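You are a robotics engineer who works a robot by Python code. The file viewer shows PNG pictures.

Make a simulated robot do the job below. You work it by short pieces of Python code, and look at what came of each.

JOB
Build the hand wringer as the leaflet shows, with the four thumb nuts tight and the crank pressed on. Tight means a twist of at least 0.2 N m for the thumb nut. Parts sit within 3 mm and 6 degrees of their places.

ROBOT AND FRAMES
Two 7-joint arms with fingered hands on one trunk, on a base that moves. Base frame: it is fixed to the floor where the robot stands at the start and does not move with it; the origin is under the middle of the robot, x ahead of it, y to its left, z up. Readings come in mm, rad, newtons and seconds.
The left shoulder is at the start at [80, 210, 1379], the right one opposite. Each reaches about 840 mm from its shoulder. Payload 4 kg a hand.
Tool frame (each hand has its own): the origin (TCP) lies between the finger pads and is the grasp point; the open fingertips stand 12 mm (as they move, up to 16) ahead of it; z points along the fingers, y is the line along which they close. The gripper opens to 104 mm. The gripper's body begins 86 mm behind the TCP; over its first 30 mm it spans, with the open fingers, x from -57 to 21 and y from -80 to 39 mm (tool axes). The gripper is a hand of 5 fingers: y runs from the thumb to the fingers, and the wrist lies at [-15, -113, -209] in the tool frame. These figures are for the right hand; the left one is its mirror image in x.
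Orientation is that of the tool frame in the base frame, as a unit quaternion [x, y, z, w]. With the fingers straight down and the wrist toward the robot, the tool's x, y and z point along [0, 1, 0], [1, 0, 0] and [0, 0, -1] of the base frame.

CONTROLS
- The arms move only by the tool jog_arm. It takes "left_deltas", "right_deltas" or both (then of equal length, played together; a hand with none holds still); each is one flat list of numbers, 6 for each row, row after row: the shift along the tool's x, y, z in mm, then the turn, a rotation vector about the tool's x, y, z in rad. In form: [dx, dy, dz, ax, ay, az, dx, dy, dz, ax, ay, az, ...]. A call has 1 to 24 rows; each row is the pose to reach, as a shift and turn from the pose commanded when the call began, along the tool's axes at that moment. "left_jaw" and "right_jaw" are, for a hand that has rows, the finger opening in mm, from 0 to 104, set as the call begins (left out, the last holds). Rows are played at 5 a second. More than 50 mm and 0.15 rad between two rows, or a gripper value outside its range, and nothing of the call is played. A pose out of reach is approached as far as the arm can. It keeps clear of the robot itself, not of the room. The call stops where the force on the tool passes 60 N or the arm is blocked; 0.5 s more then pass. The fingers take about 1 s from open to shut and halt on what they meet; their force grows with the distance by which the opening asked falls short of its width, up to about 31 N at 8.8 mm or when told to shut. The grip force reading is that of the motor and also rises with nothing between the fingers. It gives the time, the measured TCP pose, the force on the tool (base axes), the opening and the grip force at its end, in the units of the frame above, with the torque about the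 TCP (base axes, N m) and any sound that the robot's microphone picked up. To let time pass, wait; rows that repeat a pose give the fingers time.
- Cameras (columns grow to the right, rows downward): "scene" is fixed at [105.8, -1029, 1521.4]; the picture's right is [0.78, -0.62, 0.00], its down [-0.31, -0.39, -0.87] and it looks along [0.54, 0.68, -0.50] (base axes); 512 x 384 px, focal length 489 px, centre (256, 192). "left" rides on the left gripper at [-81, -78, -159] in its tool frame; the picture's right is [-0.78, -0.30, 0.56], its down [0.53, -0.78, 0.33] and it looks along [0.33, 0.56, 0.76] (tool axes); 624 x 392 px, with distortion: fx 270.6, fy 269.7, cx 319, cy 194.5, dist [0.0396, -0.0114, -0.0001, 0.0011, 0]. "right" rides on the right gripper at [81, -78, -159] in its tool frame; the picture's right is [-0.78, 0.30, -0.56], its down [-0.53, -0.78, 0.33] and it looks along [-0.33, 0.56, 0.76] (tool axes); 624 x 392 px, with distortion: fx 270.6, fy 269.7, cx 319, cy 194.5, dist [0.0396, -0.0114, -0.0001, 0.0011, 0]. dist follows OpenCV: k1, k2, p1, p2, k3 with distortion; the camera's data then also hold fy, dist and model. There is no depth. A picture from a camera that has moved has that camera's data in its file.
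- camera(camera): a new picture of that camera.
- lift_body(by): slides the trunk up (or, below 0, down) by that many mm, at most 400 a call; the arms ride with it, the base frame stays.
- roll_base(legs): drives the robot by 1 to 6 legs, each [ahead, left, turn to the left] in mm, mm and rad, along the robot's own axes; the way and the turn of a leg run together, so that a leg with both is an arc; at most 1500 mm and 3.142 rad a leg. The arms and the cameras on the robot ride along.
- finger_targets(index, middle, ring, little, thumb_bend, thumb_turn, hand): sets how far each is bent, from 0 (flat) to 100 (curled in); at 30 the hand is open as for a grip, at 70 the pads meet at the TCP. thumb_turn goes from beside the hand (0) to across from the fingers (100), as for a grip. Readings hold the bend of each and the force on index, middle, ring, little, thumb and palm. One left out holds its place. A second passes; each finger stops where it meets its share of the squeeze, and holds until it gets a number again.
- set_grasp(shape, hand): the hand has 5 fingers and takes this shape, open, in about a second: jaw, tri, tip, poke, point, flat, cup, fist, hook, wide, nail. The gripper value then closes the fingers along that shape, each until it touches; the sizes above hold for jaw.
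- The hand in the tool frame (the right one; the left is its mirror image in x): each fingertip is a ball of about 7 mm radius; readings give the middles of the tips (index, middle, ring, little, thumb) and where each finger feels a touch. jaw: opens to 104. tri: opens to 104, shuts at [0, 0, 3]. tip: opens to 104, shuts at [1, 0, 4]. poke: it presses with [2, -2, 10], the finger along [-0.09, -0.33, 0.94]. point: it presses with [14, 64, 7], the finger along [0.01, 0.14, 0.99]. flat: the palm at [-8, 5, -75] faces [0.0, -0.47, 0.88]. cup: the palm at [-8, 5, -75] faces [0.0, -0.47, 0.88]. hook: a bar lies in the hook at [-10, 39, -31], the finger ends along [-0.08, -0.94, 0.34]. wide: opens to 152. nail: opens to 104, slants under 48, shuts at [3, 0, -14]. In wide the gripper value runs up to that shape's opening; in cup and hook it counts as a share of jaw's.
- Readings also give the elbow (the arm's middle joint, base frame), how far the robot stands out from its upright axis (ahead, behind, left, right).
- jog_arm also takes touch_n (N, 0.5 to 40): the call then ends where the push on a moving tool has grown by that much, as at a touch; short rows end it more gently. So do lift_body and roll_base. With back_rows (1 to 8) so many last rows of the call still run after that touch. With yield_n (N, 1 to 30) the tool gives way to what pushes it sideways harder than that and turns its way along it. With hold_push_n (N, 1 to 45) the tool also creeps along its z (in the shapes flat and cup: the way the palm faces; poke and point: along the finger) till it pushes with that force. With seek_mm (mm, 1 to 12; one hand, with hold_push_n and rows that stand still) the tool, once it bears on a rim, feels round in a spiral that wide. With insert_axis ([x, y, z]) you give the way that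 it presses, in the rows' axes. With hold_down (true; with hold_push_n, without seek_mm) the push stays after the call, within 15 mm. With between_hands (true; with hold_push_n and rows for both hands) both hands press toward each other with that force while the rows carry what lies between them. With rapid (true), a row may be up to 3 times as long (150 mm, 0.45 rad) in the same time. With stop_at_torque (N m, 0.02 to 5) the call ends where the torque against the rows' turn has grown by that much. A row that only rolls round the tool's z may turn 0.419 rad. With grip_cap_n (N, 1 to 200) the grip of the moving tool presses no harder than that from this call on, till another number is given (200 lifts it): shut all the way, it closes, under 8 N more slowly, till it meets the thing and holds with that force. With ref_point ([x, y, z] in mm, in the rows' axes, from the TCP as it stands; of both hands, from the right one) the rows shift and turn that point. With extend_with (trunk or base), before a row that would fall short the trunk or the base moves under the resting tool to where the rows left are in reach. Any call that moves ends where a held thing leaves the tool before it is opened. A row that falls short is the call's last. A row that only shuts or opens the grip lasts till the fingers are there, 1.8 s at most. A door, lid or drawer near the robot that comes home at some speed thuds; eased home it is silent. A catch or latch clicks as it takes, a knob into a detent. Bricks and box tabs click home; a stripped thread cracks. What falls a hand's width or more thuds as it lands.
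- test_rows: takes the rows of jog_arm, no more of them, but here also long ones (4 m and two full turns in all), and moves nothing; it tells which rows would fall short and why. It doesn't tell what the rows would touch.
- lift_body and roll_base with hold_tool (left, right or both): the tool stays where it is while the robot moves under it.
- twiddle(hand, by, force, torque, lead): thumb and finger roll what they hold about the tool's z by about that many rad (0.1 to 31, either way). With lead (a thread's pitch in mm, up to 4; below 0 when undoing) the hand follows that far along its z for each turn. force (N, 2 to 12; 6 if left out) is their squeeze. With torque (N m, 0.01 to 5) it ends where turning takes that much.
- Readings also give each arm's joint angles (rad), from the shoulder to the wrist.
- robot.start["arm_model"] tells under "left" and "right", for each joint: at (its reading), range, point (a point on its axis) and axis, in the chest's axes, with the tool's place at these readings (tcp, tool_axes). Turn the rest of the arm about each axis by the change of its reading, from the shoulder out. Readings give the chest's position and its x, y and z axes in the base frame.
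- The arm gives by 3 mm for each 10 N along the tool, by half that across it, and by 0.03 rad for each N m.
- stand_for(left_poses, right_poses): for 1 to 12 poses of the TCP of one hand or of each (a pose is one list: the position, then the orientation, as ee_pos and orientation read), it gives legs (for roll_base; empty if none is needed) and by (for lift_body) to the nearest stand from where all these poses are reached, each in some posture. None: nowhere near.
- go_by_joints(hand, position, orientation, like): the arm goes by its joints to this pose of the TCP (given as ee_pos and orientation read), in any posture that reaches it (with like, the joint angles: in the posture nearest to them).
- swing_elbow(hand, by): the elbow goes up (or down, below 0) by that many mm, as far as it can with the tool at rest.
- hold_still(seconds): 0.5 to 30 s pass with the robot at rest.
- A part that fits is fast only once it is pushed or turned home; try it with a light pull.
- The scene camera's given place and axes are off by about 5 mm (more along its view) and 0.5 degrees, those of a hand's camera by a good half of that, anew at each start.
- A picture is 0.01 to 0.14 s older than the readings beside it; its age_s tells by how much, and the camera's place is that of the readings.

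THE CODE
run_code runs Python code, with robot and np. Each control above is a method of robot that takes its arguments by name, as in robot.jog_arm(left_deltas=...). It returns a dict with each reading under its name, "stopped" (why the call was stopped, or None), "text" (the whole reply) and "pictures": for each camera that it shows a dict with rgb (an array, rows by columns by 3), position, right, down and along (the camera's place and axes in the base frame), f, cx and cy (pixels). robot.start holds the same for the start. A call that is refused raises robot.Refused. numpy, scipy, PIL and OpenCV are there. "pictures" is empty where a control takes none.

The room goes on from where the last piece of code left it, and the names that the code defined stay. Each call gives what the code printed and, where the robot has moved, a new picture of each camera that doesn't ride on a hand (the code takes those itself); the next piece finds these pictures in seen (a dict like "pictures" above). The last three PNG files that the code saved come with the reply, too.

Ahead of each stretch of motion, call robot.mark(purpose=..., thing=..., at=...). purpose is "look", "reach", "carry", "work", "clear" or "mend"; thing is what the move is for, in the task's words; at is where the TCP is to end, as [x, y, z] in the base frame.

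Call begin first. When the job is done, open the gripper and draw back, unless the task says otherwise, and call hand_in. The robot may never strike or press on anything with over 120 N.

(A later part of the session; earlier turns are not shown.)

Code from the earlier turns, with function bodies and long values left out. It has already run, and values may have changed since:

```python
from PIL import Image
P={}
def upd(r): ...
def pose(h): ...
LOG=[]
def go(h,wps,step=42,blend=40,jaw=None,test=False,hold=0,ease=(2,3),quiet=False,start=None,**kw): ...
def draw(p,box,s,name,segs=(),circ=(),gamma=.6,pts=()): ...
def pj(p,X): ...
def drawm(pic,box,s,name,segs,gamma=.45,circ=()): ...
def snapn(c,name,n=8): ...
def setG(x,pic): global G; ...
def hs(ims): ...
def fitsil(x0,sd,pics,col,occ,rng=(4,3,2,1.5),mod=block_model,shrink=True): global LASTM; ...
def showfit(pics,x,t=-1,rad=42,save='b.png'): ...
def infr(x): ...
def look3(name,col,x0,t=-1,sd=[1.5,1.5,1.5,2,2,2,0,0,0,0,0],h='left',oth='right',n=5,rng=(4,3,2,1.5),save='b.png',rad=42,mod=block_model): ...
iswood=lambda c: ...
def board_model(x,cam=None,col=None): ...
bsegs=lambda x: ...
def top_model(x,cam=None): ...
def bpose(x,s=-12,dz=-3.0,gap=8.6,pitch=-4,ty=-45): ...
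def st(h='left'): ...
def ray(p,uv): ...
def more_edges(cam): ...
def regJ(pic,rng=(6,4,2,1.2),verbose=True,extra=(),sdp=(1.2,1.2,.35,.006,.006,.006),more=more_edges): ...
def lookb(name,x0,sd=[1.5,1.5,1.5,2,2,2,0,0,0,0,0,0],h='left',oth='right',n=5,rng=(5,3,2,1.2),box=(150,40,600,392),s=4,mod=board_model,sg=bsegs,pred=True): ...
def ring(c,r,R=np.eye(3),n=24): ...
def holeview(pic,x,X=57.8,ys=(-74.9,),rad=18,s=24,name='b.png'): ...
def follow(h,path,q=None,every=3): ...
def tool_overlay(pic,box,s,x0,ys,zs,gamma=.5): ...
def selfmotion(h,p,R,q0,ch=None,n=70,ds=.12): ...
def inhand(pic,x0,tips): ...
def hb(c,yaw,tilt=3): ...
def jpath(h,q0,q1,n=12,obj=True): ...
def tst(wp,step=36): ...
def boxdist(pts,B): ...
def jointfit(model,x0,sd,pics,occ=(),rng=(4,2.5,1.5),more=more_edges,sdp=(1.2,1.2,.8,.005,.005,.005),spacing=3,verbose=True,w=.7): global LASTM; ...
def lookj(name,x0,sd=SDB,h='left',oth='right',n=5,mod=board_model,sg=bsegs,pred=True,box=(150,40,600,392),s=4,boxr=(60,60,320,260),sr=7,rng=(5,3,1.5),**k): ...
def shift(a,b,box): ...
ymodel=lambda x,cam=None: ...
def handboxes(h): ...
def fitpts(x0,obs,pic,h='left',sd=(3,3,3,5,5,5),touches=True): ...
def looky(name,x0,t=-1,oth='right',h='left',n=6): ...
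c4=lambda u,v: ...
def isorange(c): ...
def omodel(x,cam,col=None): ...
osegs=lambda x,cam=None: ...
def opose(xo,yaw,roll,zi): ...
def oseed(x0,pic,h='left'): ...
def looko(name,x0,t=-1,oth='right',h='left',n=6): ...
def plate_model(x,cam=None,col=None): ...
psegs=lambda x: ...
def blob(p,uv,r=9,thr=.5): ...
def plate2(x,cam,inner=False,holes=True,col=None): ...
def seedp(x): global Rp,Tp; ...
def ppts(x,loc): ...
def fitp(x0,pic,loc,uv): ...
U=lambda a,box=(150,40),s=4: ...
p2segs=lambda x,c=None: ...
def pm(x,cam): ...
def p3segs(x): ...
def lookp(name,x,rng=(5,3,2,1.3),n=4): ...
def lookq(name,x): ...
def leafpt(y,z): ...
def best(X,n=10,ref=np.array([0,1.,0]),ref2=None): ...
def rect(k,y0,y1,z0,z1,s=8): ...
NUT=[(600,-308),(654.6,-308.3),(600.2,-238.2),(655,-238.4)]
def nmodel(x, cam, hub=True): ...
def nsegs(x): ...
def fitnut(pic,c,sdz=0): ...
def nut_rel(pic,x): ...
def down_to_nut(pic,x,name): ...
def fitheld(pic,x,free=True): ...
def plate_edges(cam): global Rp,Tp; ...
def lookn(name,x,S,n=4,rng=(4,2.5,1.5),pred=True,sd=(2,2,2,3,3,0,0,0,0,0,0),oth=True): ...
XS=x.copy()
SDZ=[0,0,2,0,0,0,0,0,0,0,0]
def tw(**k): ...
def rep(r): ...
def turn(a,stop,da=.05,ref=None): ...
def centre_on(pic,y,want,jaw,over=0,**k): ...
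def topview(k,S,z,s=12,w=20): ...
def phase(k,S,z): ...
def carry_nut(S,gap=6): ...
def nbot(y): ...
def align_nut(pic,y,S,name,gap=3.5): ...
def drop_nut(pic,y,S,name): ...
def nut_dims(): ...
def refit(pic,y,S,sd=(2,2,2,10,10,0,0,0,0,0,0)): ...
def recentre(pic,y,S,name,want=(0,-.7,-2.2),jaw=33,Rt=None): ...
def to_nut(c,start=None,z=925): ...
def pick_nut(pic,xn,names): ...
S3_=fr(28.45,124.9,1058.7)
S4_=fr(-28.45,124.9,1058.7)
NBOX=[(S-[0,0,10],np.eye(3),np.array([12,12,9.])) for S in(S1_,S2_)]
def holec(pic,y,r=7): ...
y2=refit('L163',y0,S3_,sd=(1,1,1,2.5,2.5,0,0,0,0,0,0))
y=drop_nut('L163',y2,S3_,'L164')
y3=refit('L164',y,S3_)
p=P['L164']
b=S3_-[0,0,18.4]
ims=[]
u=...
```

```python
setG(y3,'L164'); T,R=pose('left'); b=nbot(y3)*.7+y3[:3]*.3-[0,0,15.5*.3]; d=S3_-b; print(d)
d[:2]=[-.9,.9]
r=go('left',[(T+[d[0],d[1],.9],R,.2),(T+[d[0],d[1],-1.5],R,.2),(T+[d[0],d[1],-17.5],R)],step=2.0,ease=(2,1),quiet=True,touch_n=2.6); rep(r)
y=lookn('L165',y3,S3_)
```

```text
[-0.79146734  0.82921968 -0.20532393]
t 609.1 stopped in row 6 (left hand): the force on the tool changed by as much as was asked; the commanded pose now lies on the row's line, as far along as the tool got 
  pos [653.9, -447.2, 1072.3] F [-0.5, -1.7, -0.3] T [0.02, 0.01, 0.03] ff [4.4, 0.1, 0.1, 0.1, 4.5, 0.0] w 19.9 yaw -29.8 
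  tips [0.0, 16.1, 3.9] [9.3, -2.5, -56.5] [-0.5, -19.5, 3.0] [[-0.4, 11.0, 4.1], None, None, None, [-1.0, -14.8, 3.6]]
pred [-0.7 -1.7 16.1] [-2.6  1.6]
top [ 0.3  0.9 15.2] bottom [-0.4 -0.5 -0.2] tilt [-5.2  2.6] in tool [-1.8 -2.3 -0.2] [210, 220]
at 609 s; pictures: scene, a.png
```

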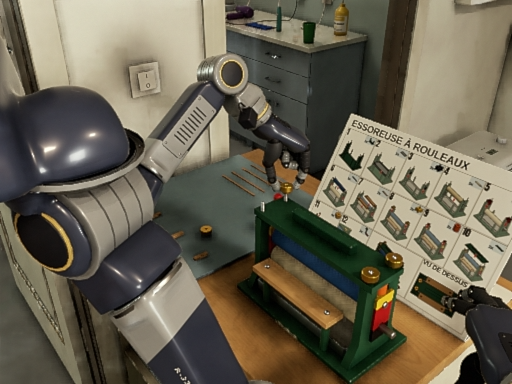

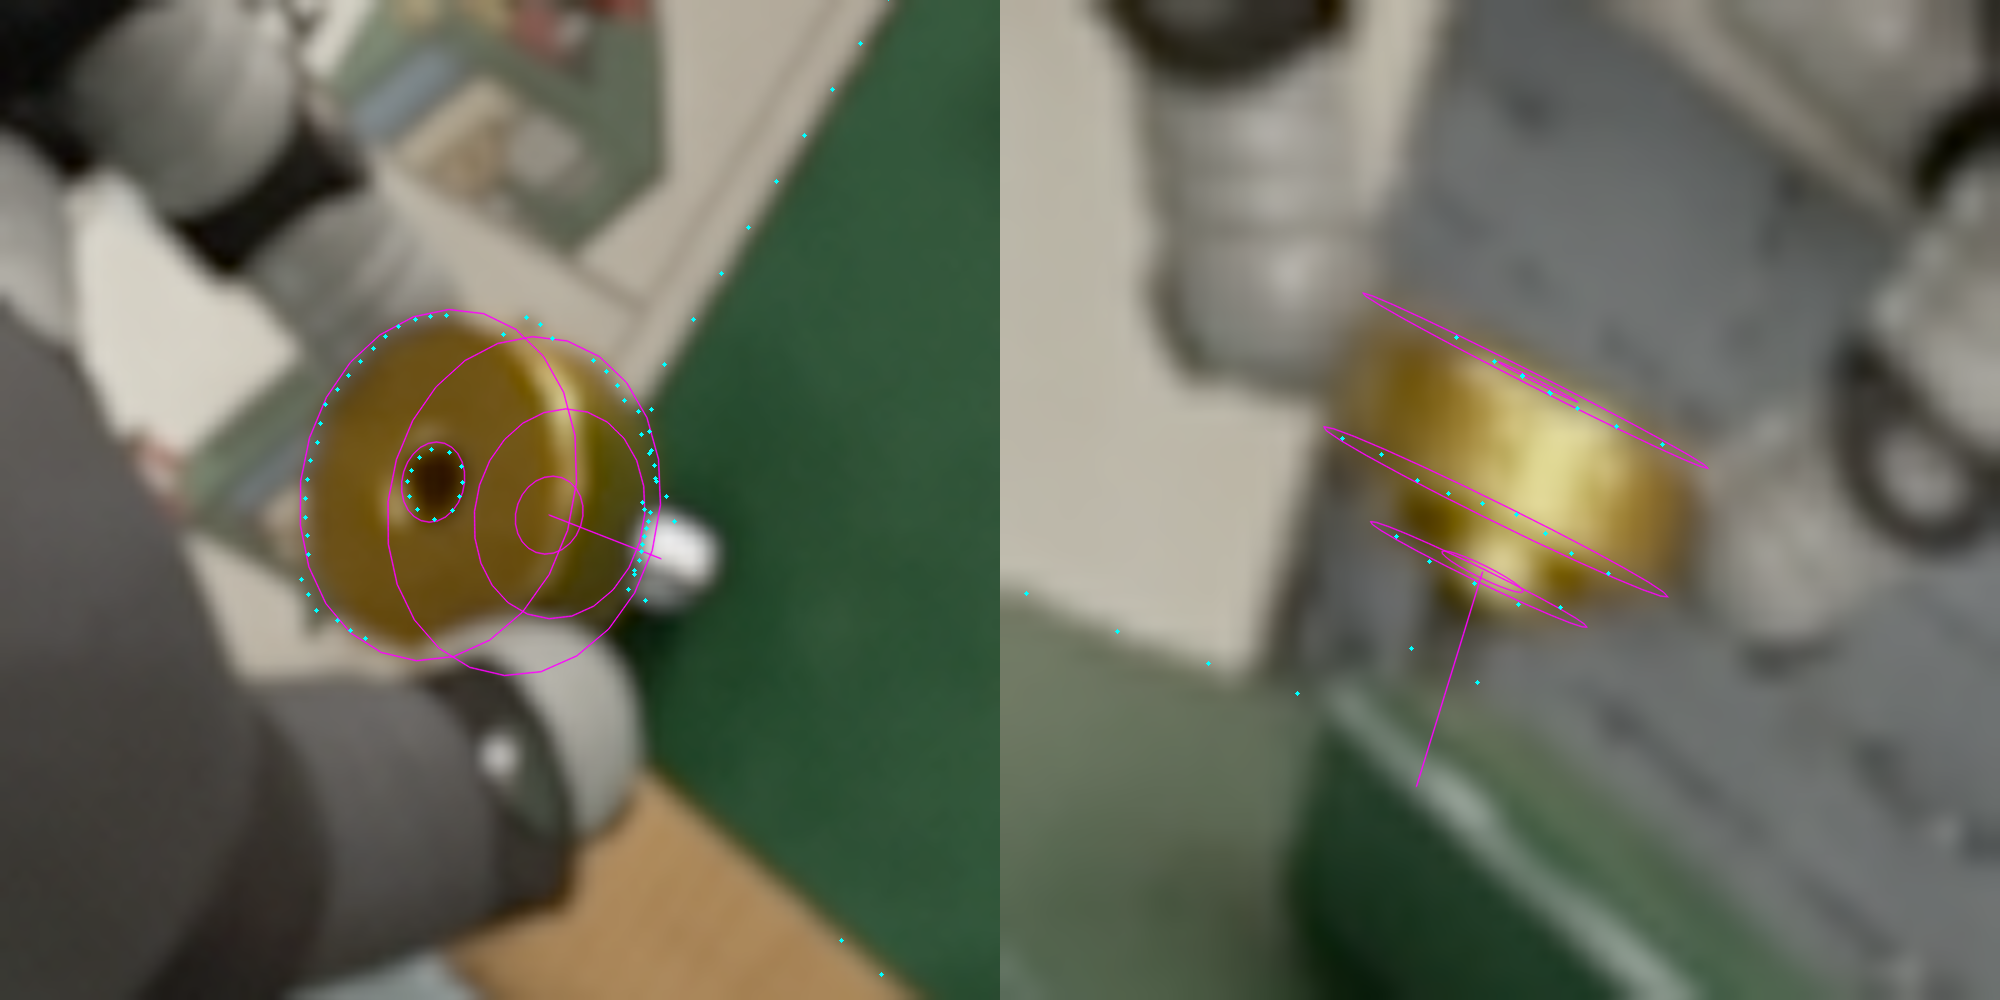

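```python
y4=y.copy(); setG(y4,'L165'); T,R=pose('left')
r=go('left',[(T+[-.2,-1.2,0],R,.2),(T+[-.2,-1.3,-2.5],R,.2),(T+[-.2,-1.3,-16.5],R)],step=2.0,ease=(2,1),quiet=True,touch_n=3.5); rep(r)
y=lookn('L166',y4,S3_)
```

```text
t 612.1 stopped in row 11 (left hand): the force on the tool changed by as much as was asked; the commanded pose now lies on the row's line, as far along as the tool got 
  pos [652.7, -449.0, 1058.9] F [-0.8, 1.4, 0.2] T [-0.01, -0.06, 0.01] ff [6.9, 0.0, 0.1, 0.1, 7.9, 0.0] w 20.7 yaw -29.7 
  tips [-1.2, 15.3, 4.5] [8.9, -2.1, -57.6] [-0.5, -19.5, 3.0] [[-2.6, 10.7, 4.5], None, None, None, [-2.2, -14.3, 3.4]]
noise 4.67
pred [ 0.2  1.8 -0.6] [-5.3  2.6]
top [-0.5  0.2 -0. ] bottom [ -0.3  -0.8 -15.5] tilt [-3.9 -0.6] in tool [-1.8 -2.4  0.7] [187, 205]
at 612 s; pictures: scene, a.png
```

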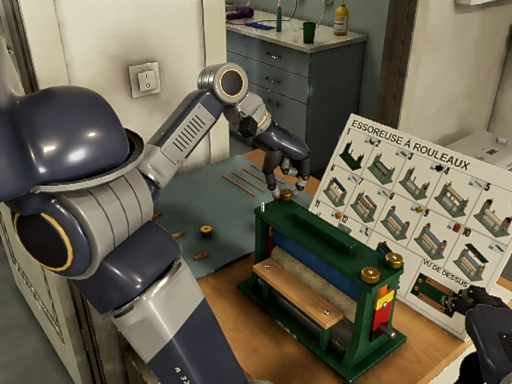

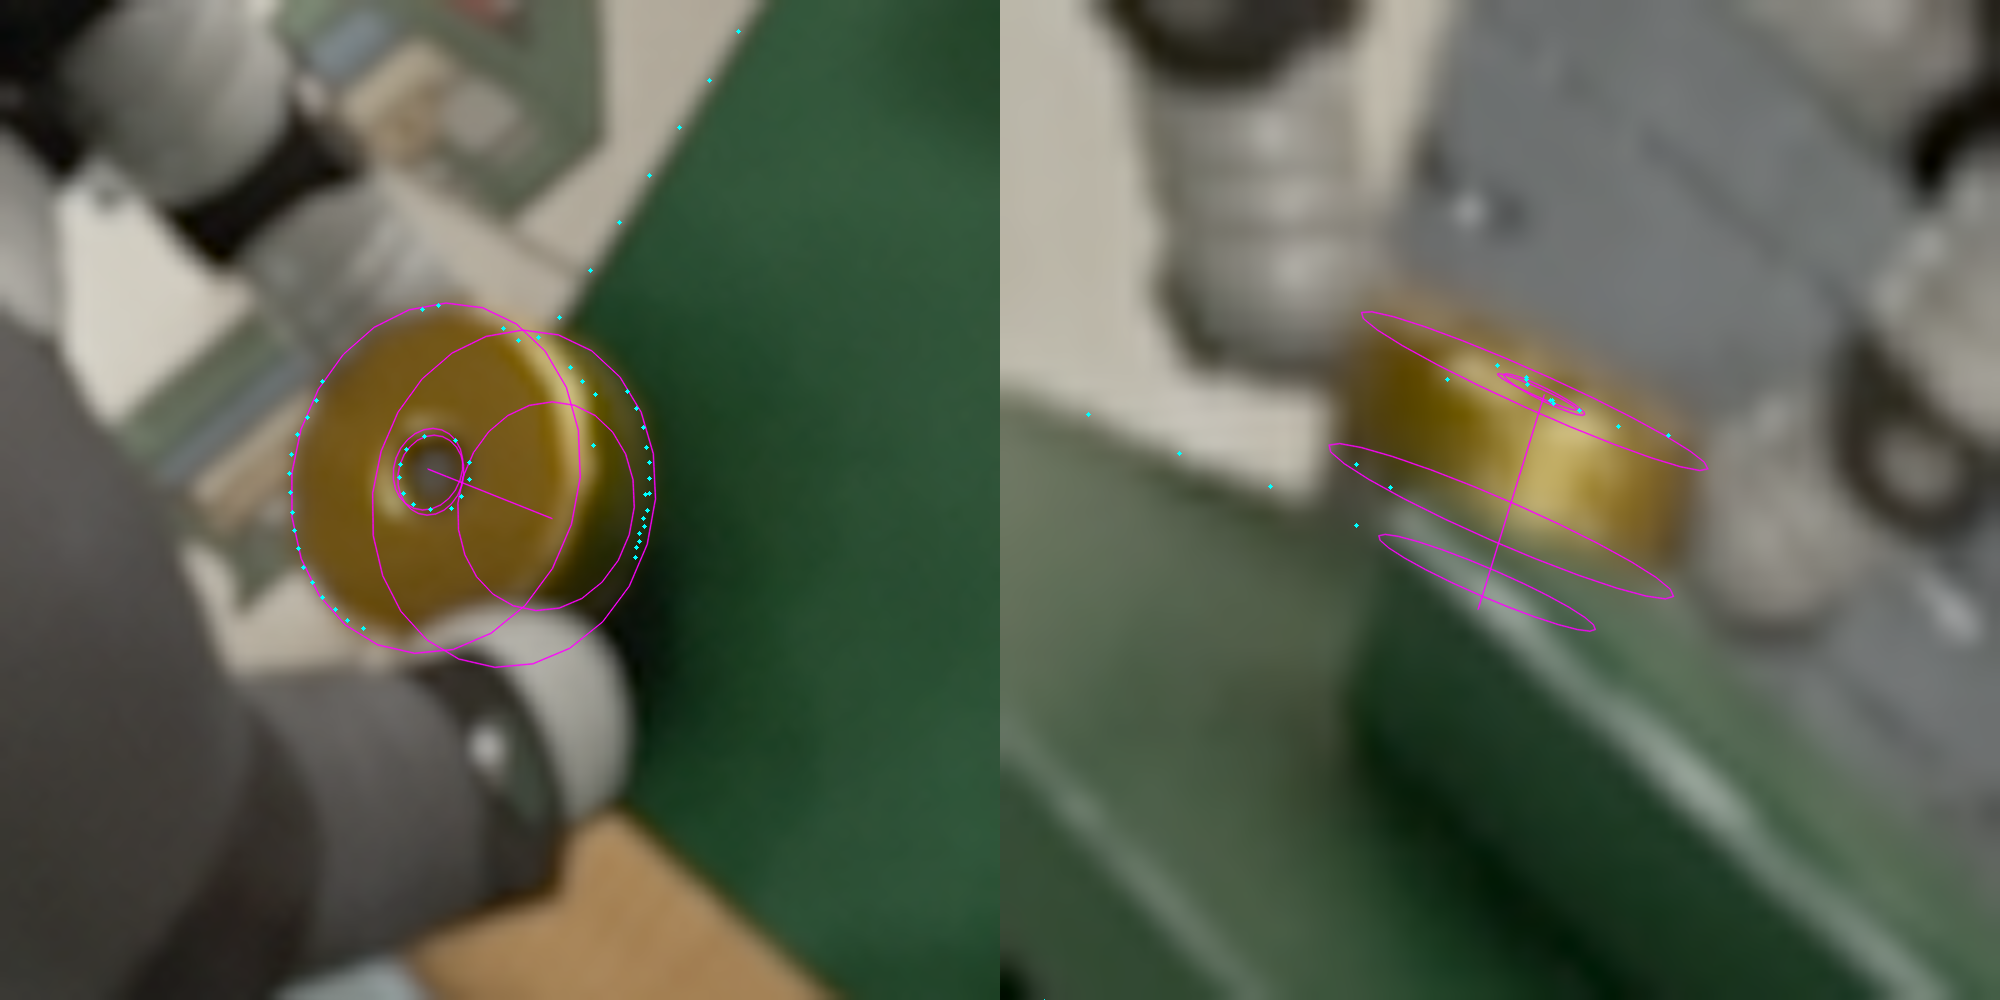

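```python
robot.mark(purpose='work',thing='thumb nut',at=[650,-449,1056])
y=recentre('L166',y,S3_,'L167')
```

```text
t 613.3 None 
  pos [650.0, -448.6, 1053.9] F [-0.4, 0.4, 0.6] T [0.01, 0.0, 0.01] ff [0.0, 0.1, 0.0, 0.0, 0.1, 0.0] w 34.0 yaw -29.8 
  tips [-0.1, 23.0, 4.2] [9.6, -3.9, -49.8] [0.3, -25.3, 3.2] None
noise 6.41
top [ 0.   0.  -0.8] bottom [  0.    0.  -16.3] tilt [0. 0.] in tool [-0.1 -0.2 -3.8] [224, 211]
at 613 s; pictures: scene, a.png
```

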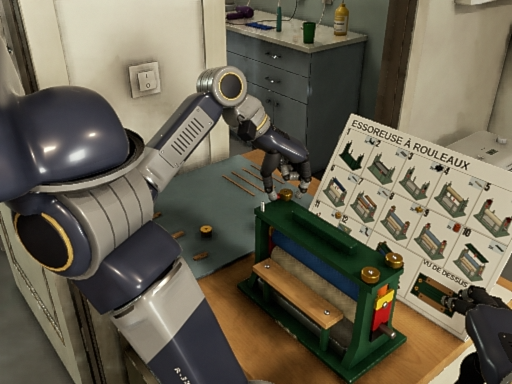

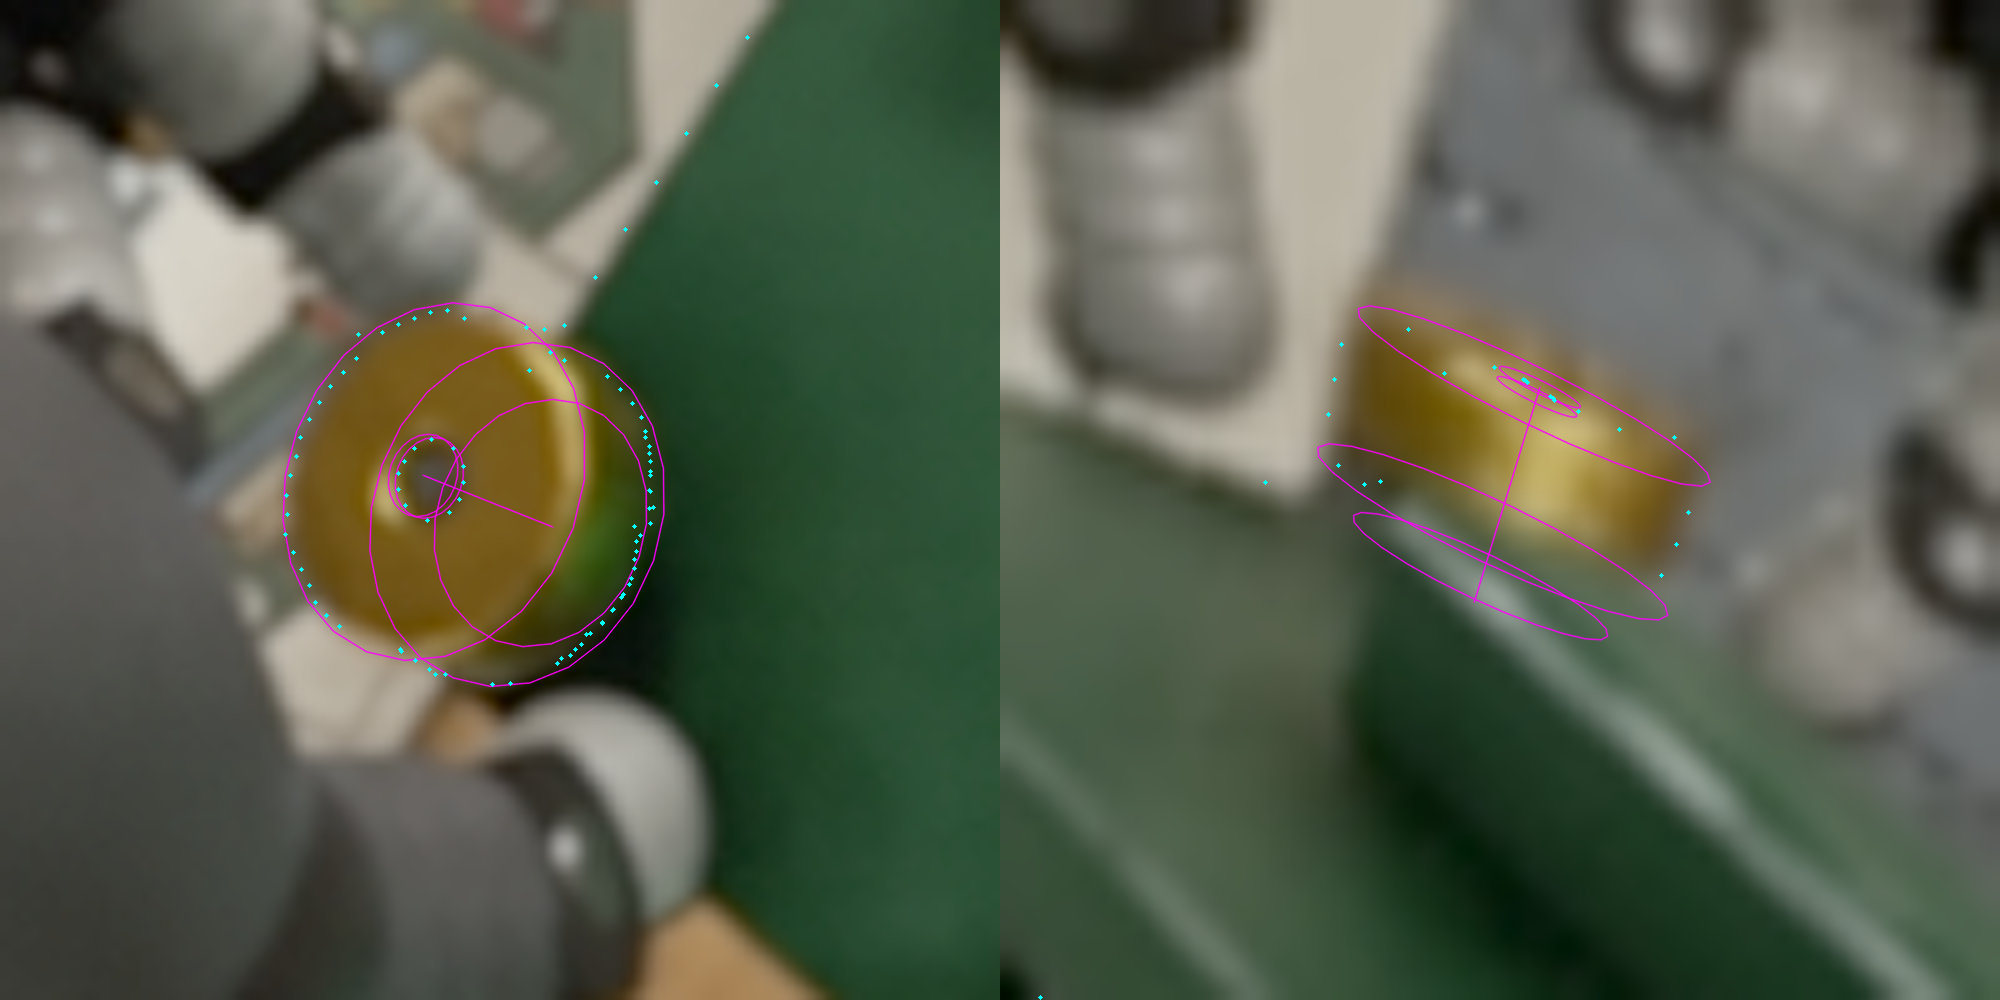

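```python
r=tw(by=19,force=8,torque=0.08,lead=0.5)
y=lookn('L168',np.r_[S3_+[0,0,-2.3],0,0,0,XS[6:11]],S3_,pred=False,sd=SDZ)
```

```text
clock: 655.7
  left_ee_pos: [650.4, -449.3, 1051.2]
  left_orientation: [0.867, 0.499, -0.001, -0.001]
  left_ft_force: [0.8, -0.4, 0.1]
  left_mean force: [0.2, 0.42, 0.33]
  left_wrist_torque: [-0.01, -0.02, -0.03]
  left_grip_width: 24.4
  left_gripper_force: 0.0
  left_bend: [60.0, 95.0, 97.0, 98.0, 64.0, 100.0]
  left_finger forces: [0.1, 0.1, 0.0, 0.0, 0.0, 0.1]
  left_fingertips: [[-8.5, 18.8, 3.6], [8.2, -3.1, -51.0], [25.2, -6.6, -58.3], [36.3, -6.9, -64.0], [9.0, -20.8, 3.2]]
  fingers rolled: 14.573
  strokes: 20
  stopped: the twist at the wrist rose to the torque asked for
stopped the twist at the wrist rose to the torque asked for
noise 10.84
top [ 0.   0.  -3.5] bottom [  0.   0. -19.] tilt [0. 0.] in tool [ 0.1 -0.2 -1.7] [200, 206]
at 656 s; pictures: scene, a.png
```

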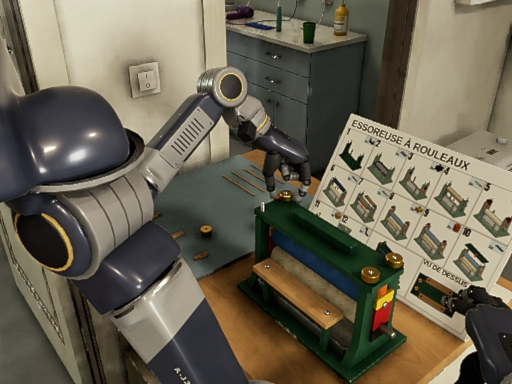

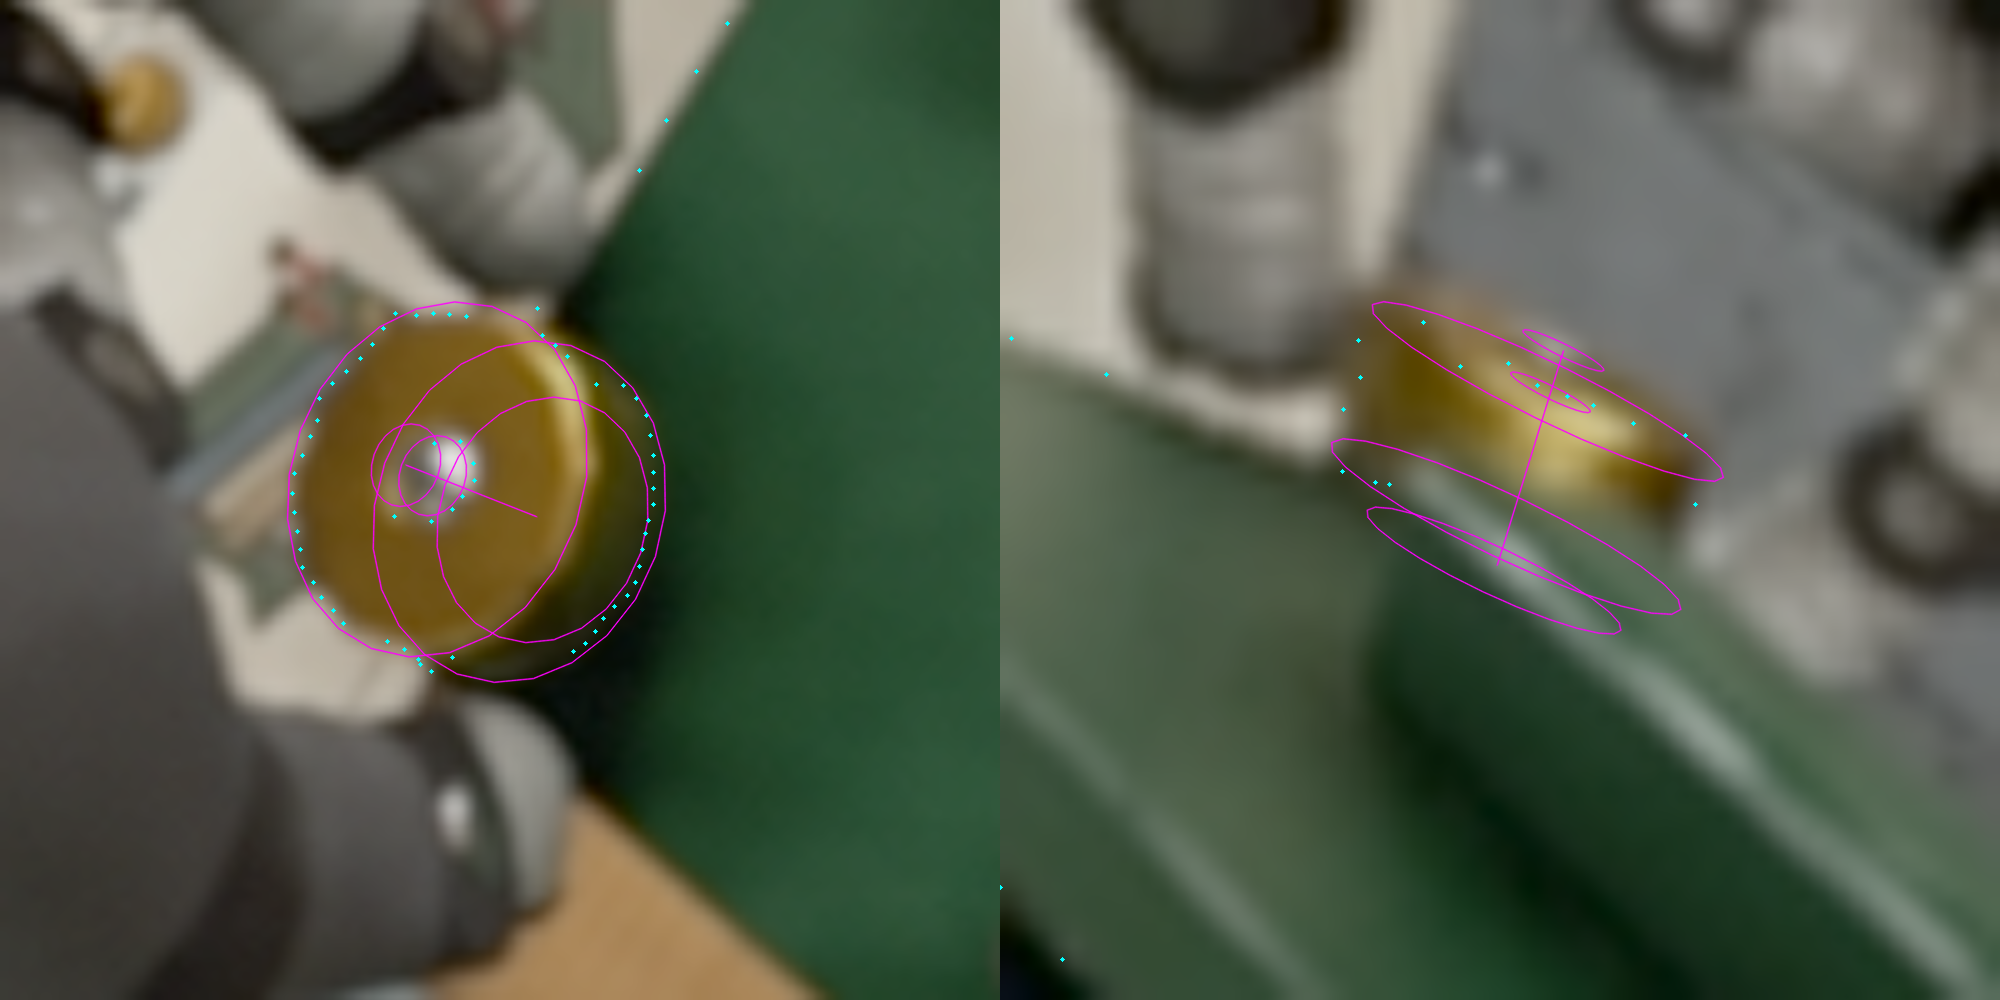

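```python
print(NBOX)
if len(NBOX)<3: NBOX.append((S3_-[0,0,10],np.eye(3),np.array([13,13,10.])))
print(NUT)
c=np.array(NUT[2][:2],float)
r=to_nut(c)
snapn('left','L169',4); xn=fitnut('L169',c); print(xn.round(1), nut_rel('L169',xn).round(1))
drawm('L169',(0,0,624,392),3,'a.png',nsegs(xn),gamma=.7)
```

```text
[(array([ 591.32483896, -698.66313526, 1048.7       ]), array([[1., 0., 0.],
       [0., 1., 0.],
       [0., 0., 1.]]), array([12., 12.,  9.])), (array([ 648.22399792, -698.9725052 , 1048.7       ]), array([[1., 0., 0.],
       [0., 1., 0.],
       [0., 0., 1.]]), array([12., 12.,  9.]))]
[(600, -308), (654.6, -308.3), (600.2, -238.2), (655, -238.4)]
every row is in reach
t 659.3 None 
  pos [602.4, -238.0, 927.1] F [-0.5, 0.1, 0.1] T [0.02, 0.04, -0.01] ff [0.0, 0.0, 0.0, 0.1, 0.0, 0.0] w 35.9 yaw -30.3 
  tips [0.2, 27.0, 4.3] [7.3, -3.1, -47.5] [1.1, -28.1, 3.6] None
noise 5.05
fit [600.3, -236.69, 883.5, 0.0, 0.0, 0.0, 10.0, 12.9, 3.0, 15.5, 9.0] sd [0.12, 0.16] {'L169': 50}
[ 600.3 -236.7  883.5    0.     0.     0.    10.    12.9    3.    15.5
    9. ] [-1.  -1.  45.1]
at 659 s; pictures: scene, a.png
```

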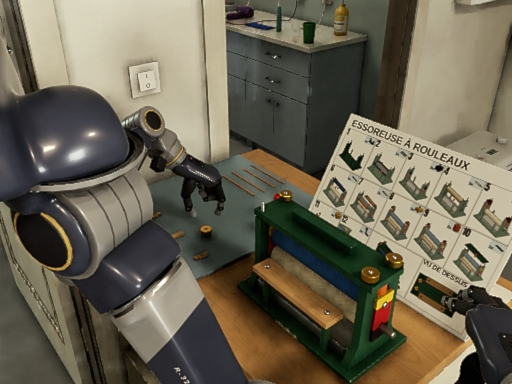

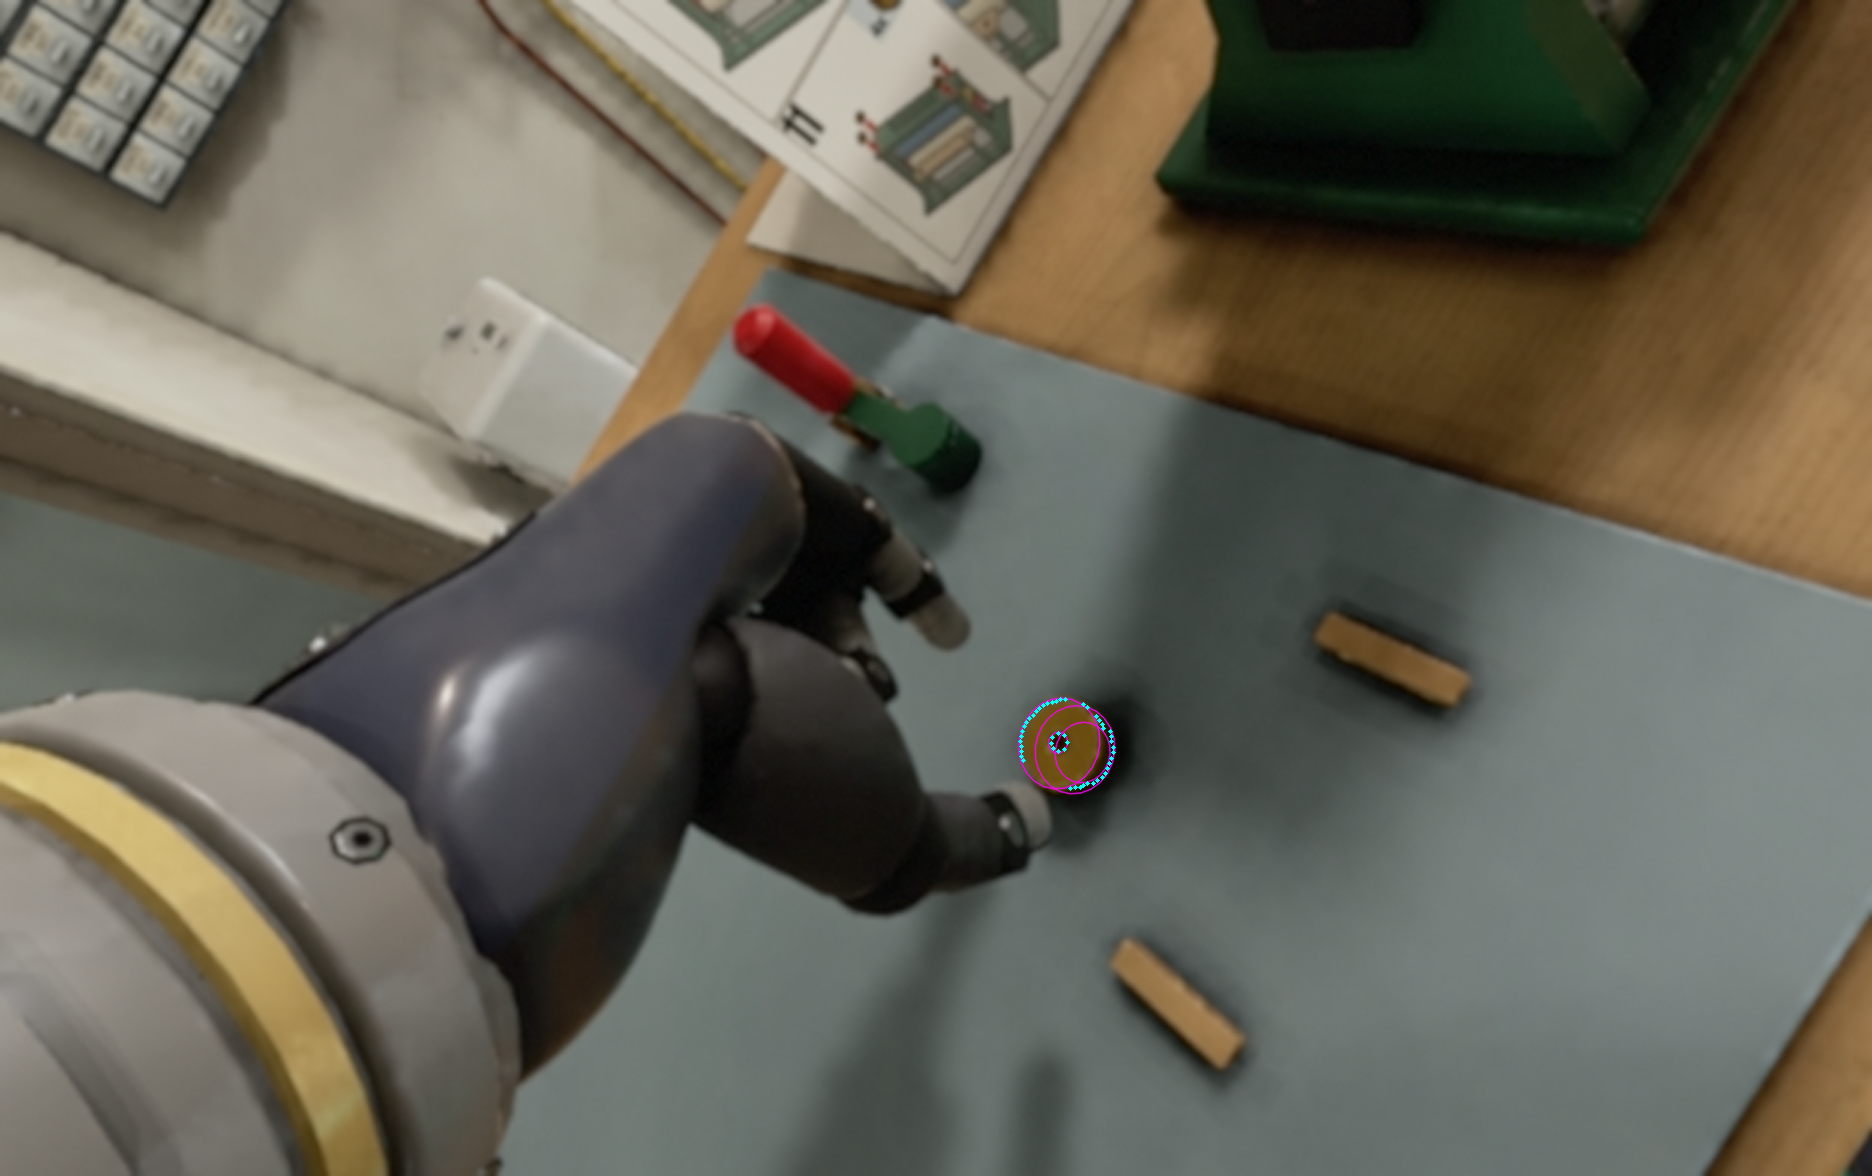

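```python
y=pick_nut('L169',xn,['L170','L171'])
```

```text
t 660.7 stopped: None
  left pos [600.5, -239.5, 880.0] F [-1.2, 0.4, 1.5] T [0.02, 0.03, 0.04] w 35.9 gf 0.0 ff [0.8, 0.0, 0.1, 0.0, 0.8, 0.1] elbow [272.5, -331.4, 1008.0]
[[0.0, 26.3, 4.4], [7.3, -3.1, -47.5], [25.3, -7.0, -54.6], [36.8, -7.9, -62.7], [0.2, -27.5, 2.5]]
noise 4.31
fit [600.65, -237.17, 883.5, 0.0, 0.0, 0.0, 10.0, 12.9, 3.0, 15.5, 9.0] sd [0.11, 0.12] {'L170': 66}
nut in tool [ 0.9  0.2 -2.2]
t 662.4 None 
  pos [601.3, -236.4, 881.3] F [0.8, 0.1, 1.6] T [-0.02, 0.01, 0.06] ff [2.4, 0.0, 0.0, 0.1, 1.2, 0.0] w 21.3 yaw -29.7 
  tips [-0.1, 17.9, 4.0] [8.3, -3.5, -48.4] [0.8, -18.8, 2.7] [[-2.0, 17.8, 9.0], None, None, None, [-1.0, -12.6, 3.3]]
noise 6.02
fit [600.81, -237.63, 883.5, 0.0, 0.0, 0.0, 10.0, 12.9, 3.0, 15.5, 9.0] sd [0.14, 0.14] {'L171': 48}
nut in tool [-1.2  0.6 -1.8]
at 662 s; pictures: scene, a.png
```

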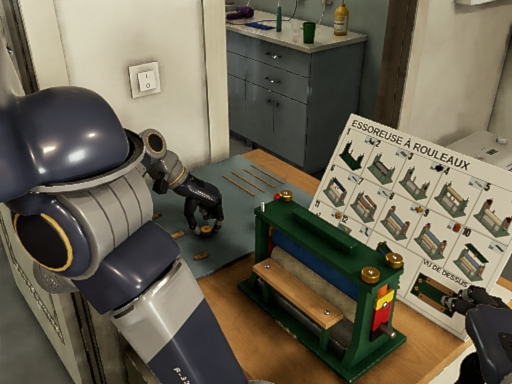

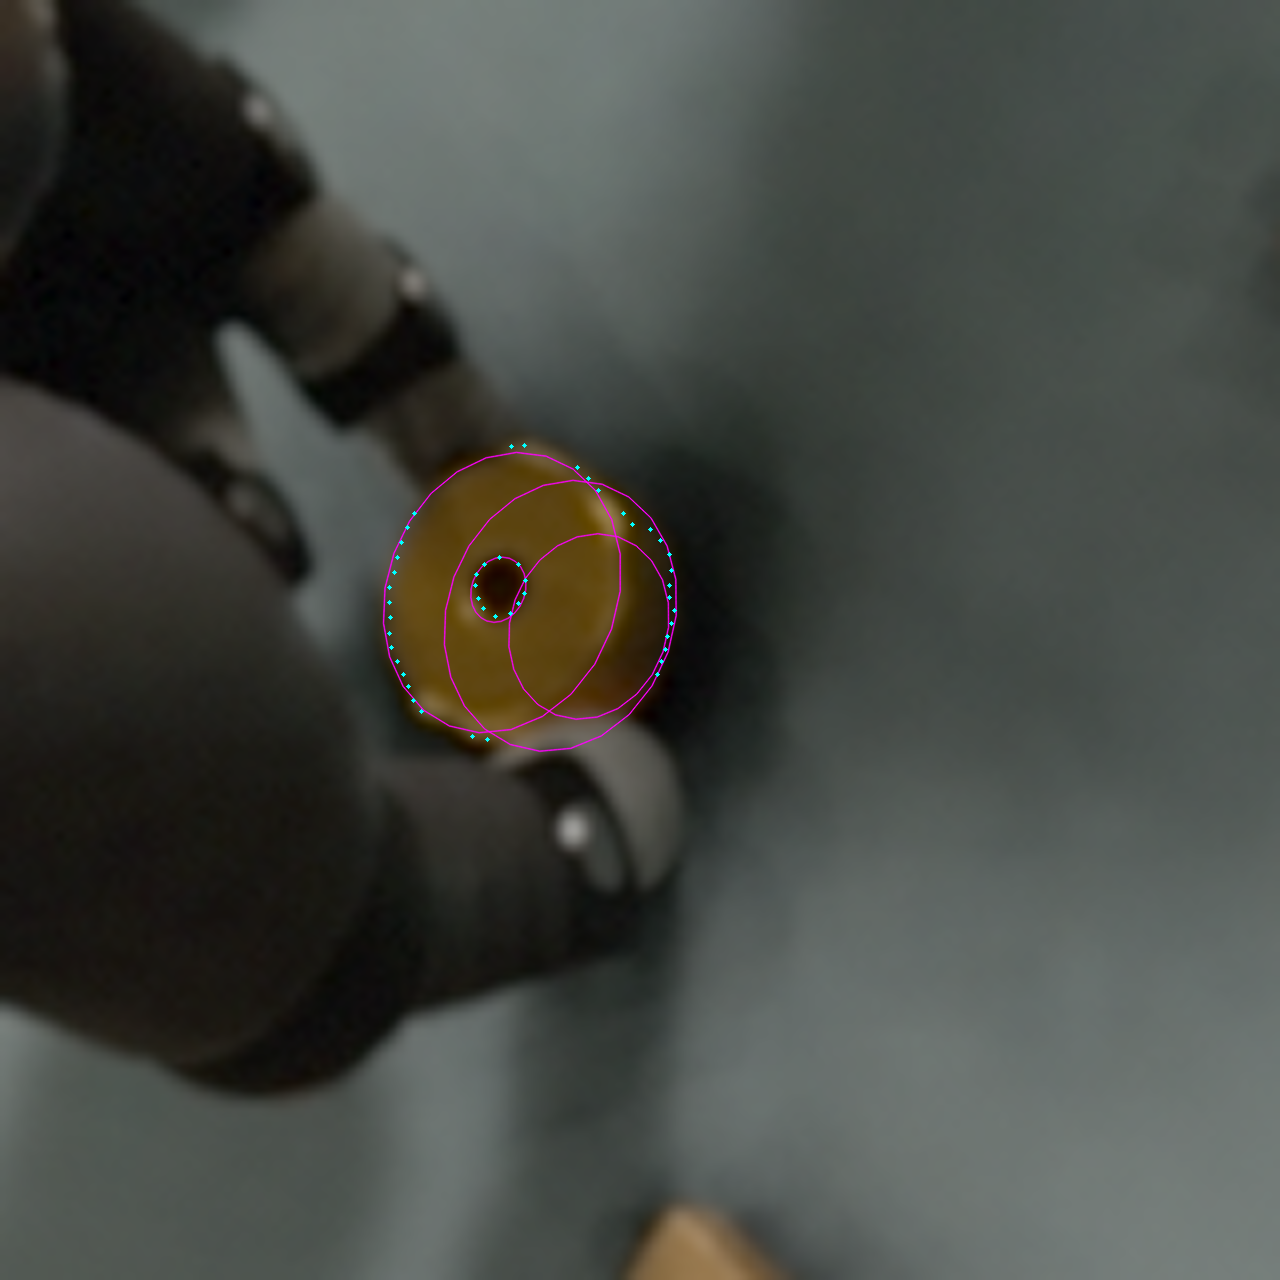

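```python
r=upd(robot.jog_arm(left_deltas=[0,0,-1.2,0,0,0,0,0,-1.2,0,0,0],left_jaw=0,grip_cap_n=10)); rep(r)
snapn('left','L172',4); y=fitnut('L172',y[:2]); print('nut in tool',nut_rel('L172',y).round(1)); setG(y,'L172')
drawm('L172',(260,160,420,320),6,'a.png',nsegs(y),gamma=.6)
```

```text
t 663.3 None 
  pos [601.5, -236.1, 880.8] F [0.2, 0.2, 0.0] T [-0.01, 0.0, 0.0] ff [3.7, 0.0, 0.0, 0.0, 3.6, 0.1] w 21.0 yaw -29.7 
  tips [-0.3, 18.4, 4.2] [8.6, -3.7, -54.4] [0.8, -18.8, 2.7] [[-2.4, 12.6, 4.4], None, None, None, [-1.7, -12.6, 3.2]]
noise 3.97
fit [600.31, -238.52, 883.5, 0.0, 0.0, 0.0, 10.0, 12.9, 3.0, 15.5, 9.0] sd [0.12, 0.12] {'L172': 56}
nut in tool [-2.4  0.3 -1.6]
at 663 s; pictures: scene, a.png
```

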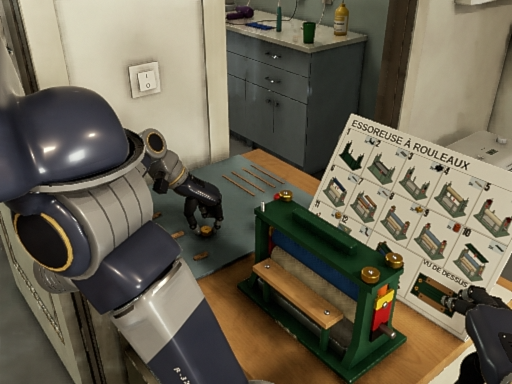

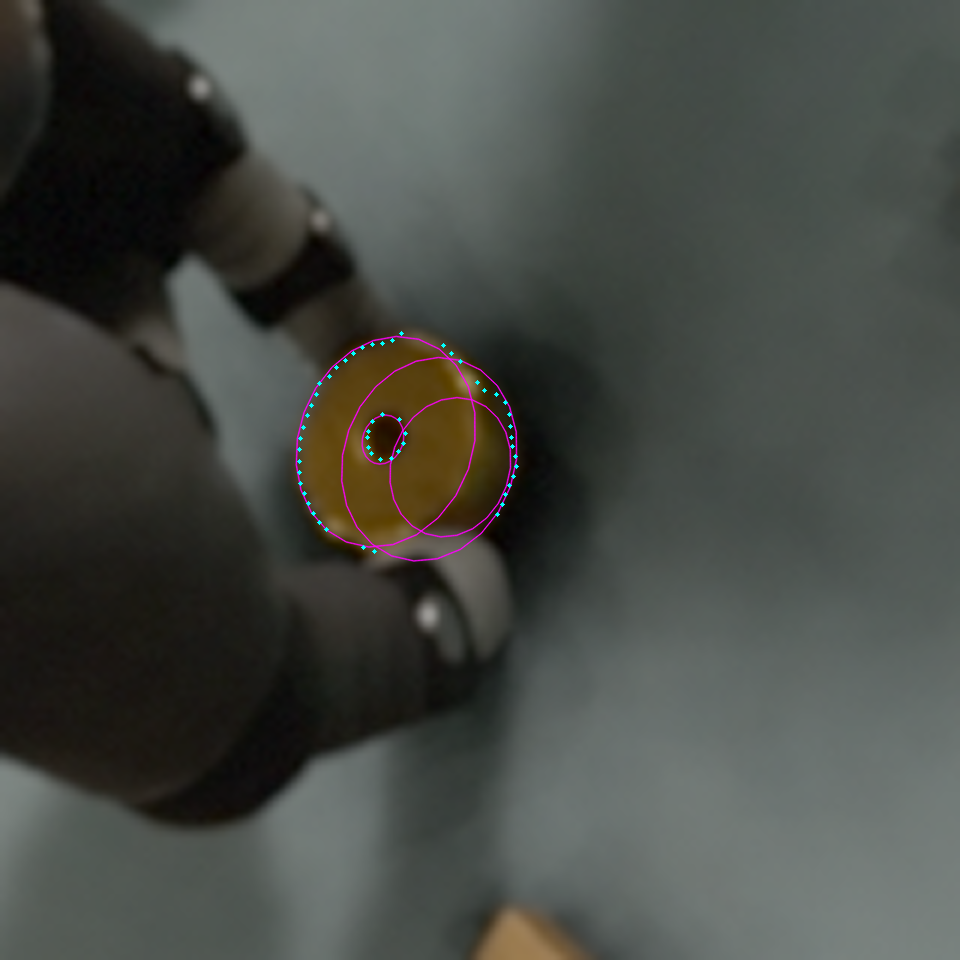

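```python
r=carry_nut(S4_,gap=5)
y[6:11]=XS[6:11]; y=lookn('L173',y,S4_)
y=refit('L173',y,S4_)
```

```text
every row is in reach
t 666.9 None 
  pos [592.9, -448.0, 1077.2] F [0.3, 0.6, -1.5] T [0.01, 0.0, 0.03] ff [3.0, 0.0, 0.1, 0.0, 3.1, 0.0] w 23.1 yaw -30.0 
  tips [0.3, 17.3, 4.7] [8.4, -2.9, -55.8] [-1.5, -17.6, 2.8] [[-0.9, 13.3, 4.5], None, None, None, [-1.8, -11.8, 3.3]]
pred [-0.9 -1.9 22.7] [-0.3  0. ]
top [-1.9 -1.5 23. ] bottom [-1.7 -1.2  7.6] tilt [ 1.2 -0.5] in tool [-3.3 -0.1 -2.9] [246, 225]
fit [590.69, -450.62, 1081.75, 1.57, -2.16, -0.21, 10.5, 12.7, 2.9, 15.5, 8.0] sd [0.19, 0.13, 0.16, 0.87, 1.26] {'L173': 74, 'L173r': 40}
top [-2.  -1.8 23.1] bottom [-1.4 -1.3  7.6] tilt [ 1.6 -2.2] in tool [-3.6 -0.1 -2.9]
at 667 s; pictures: scene, a.png
```

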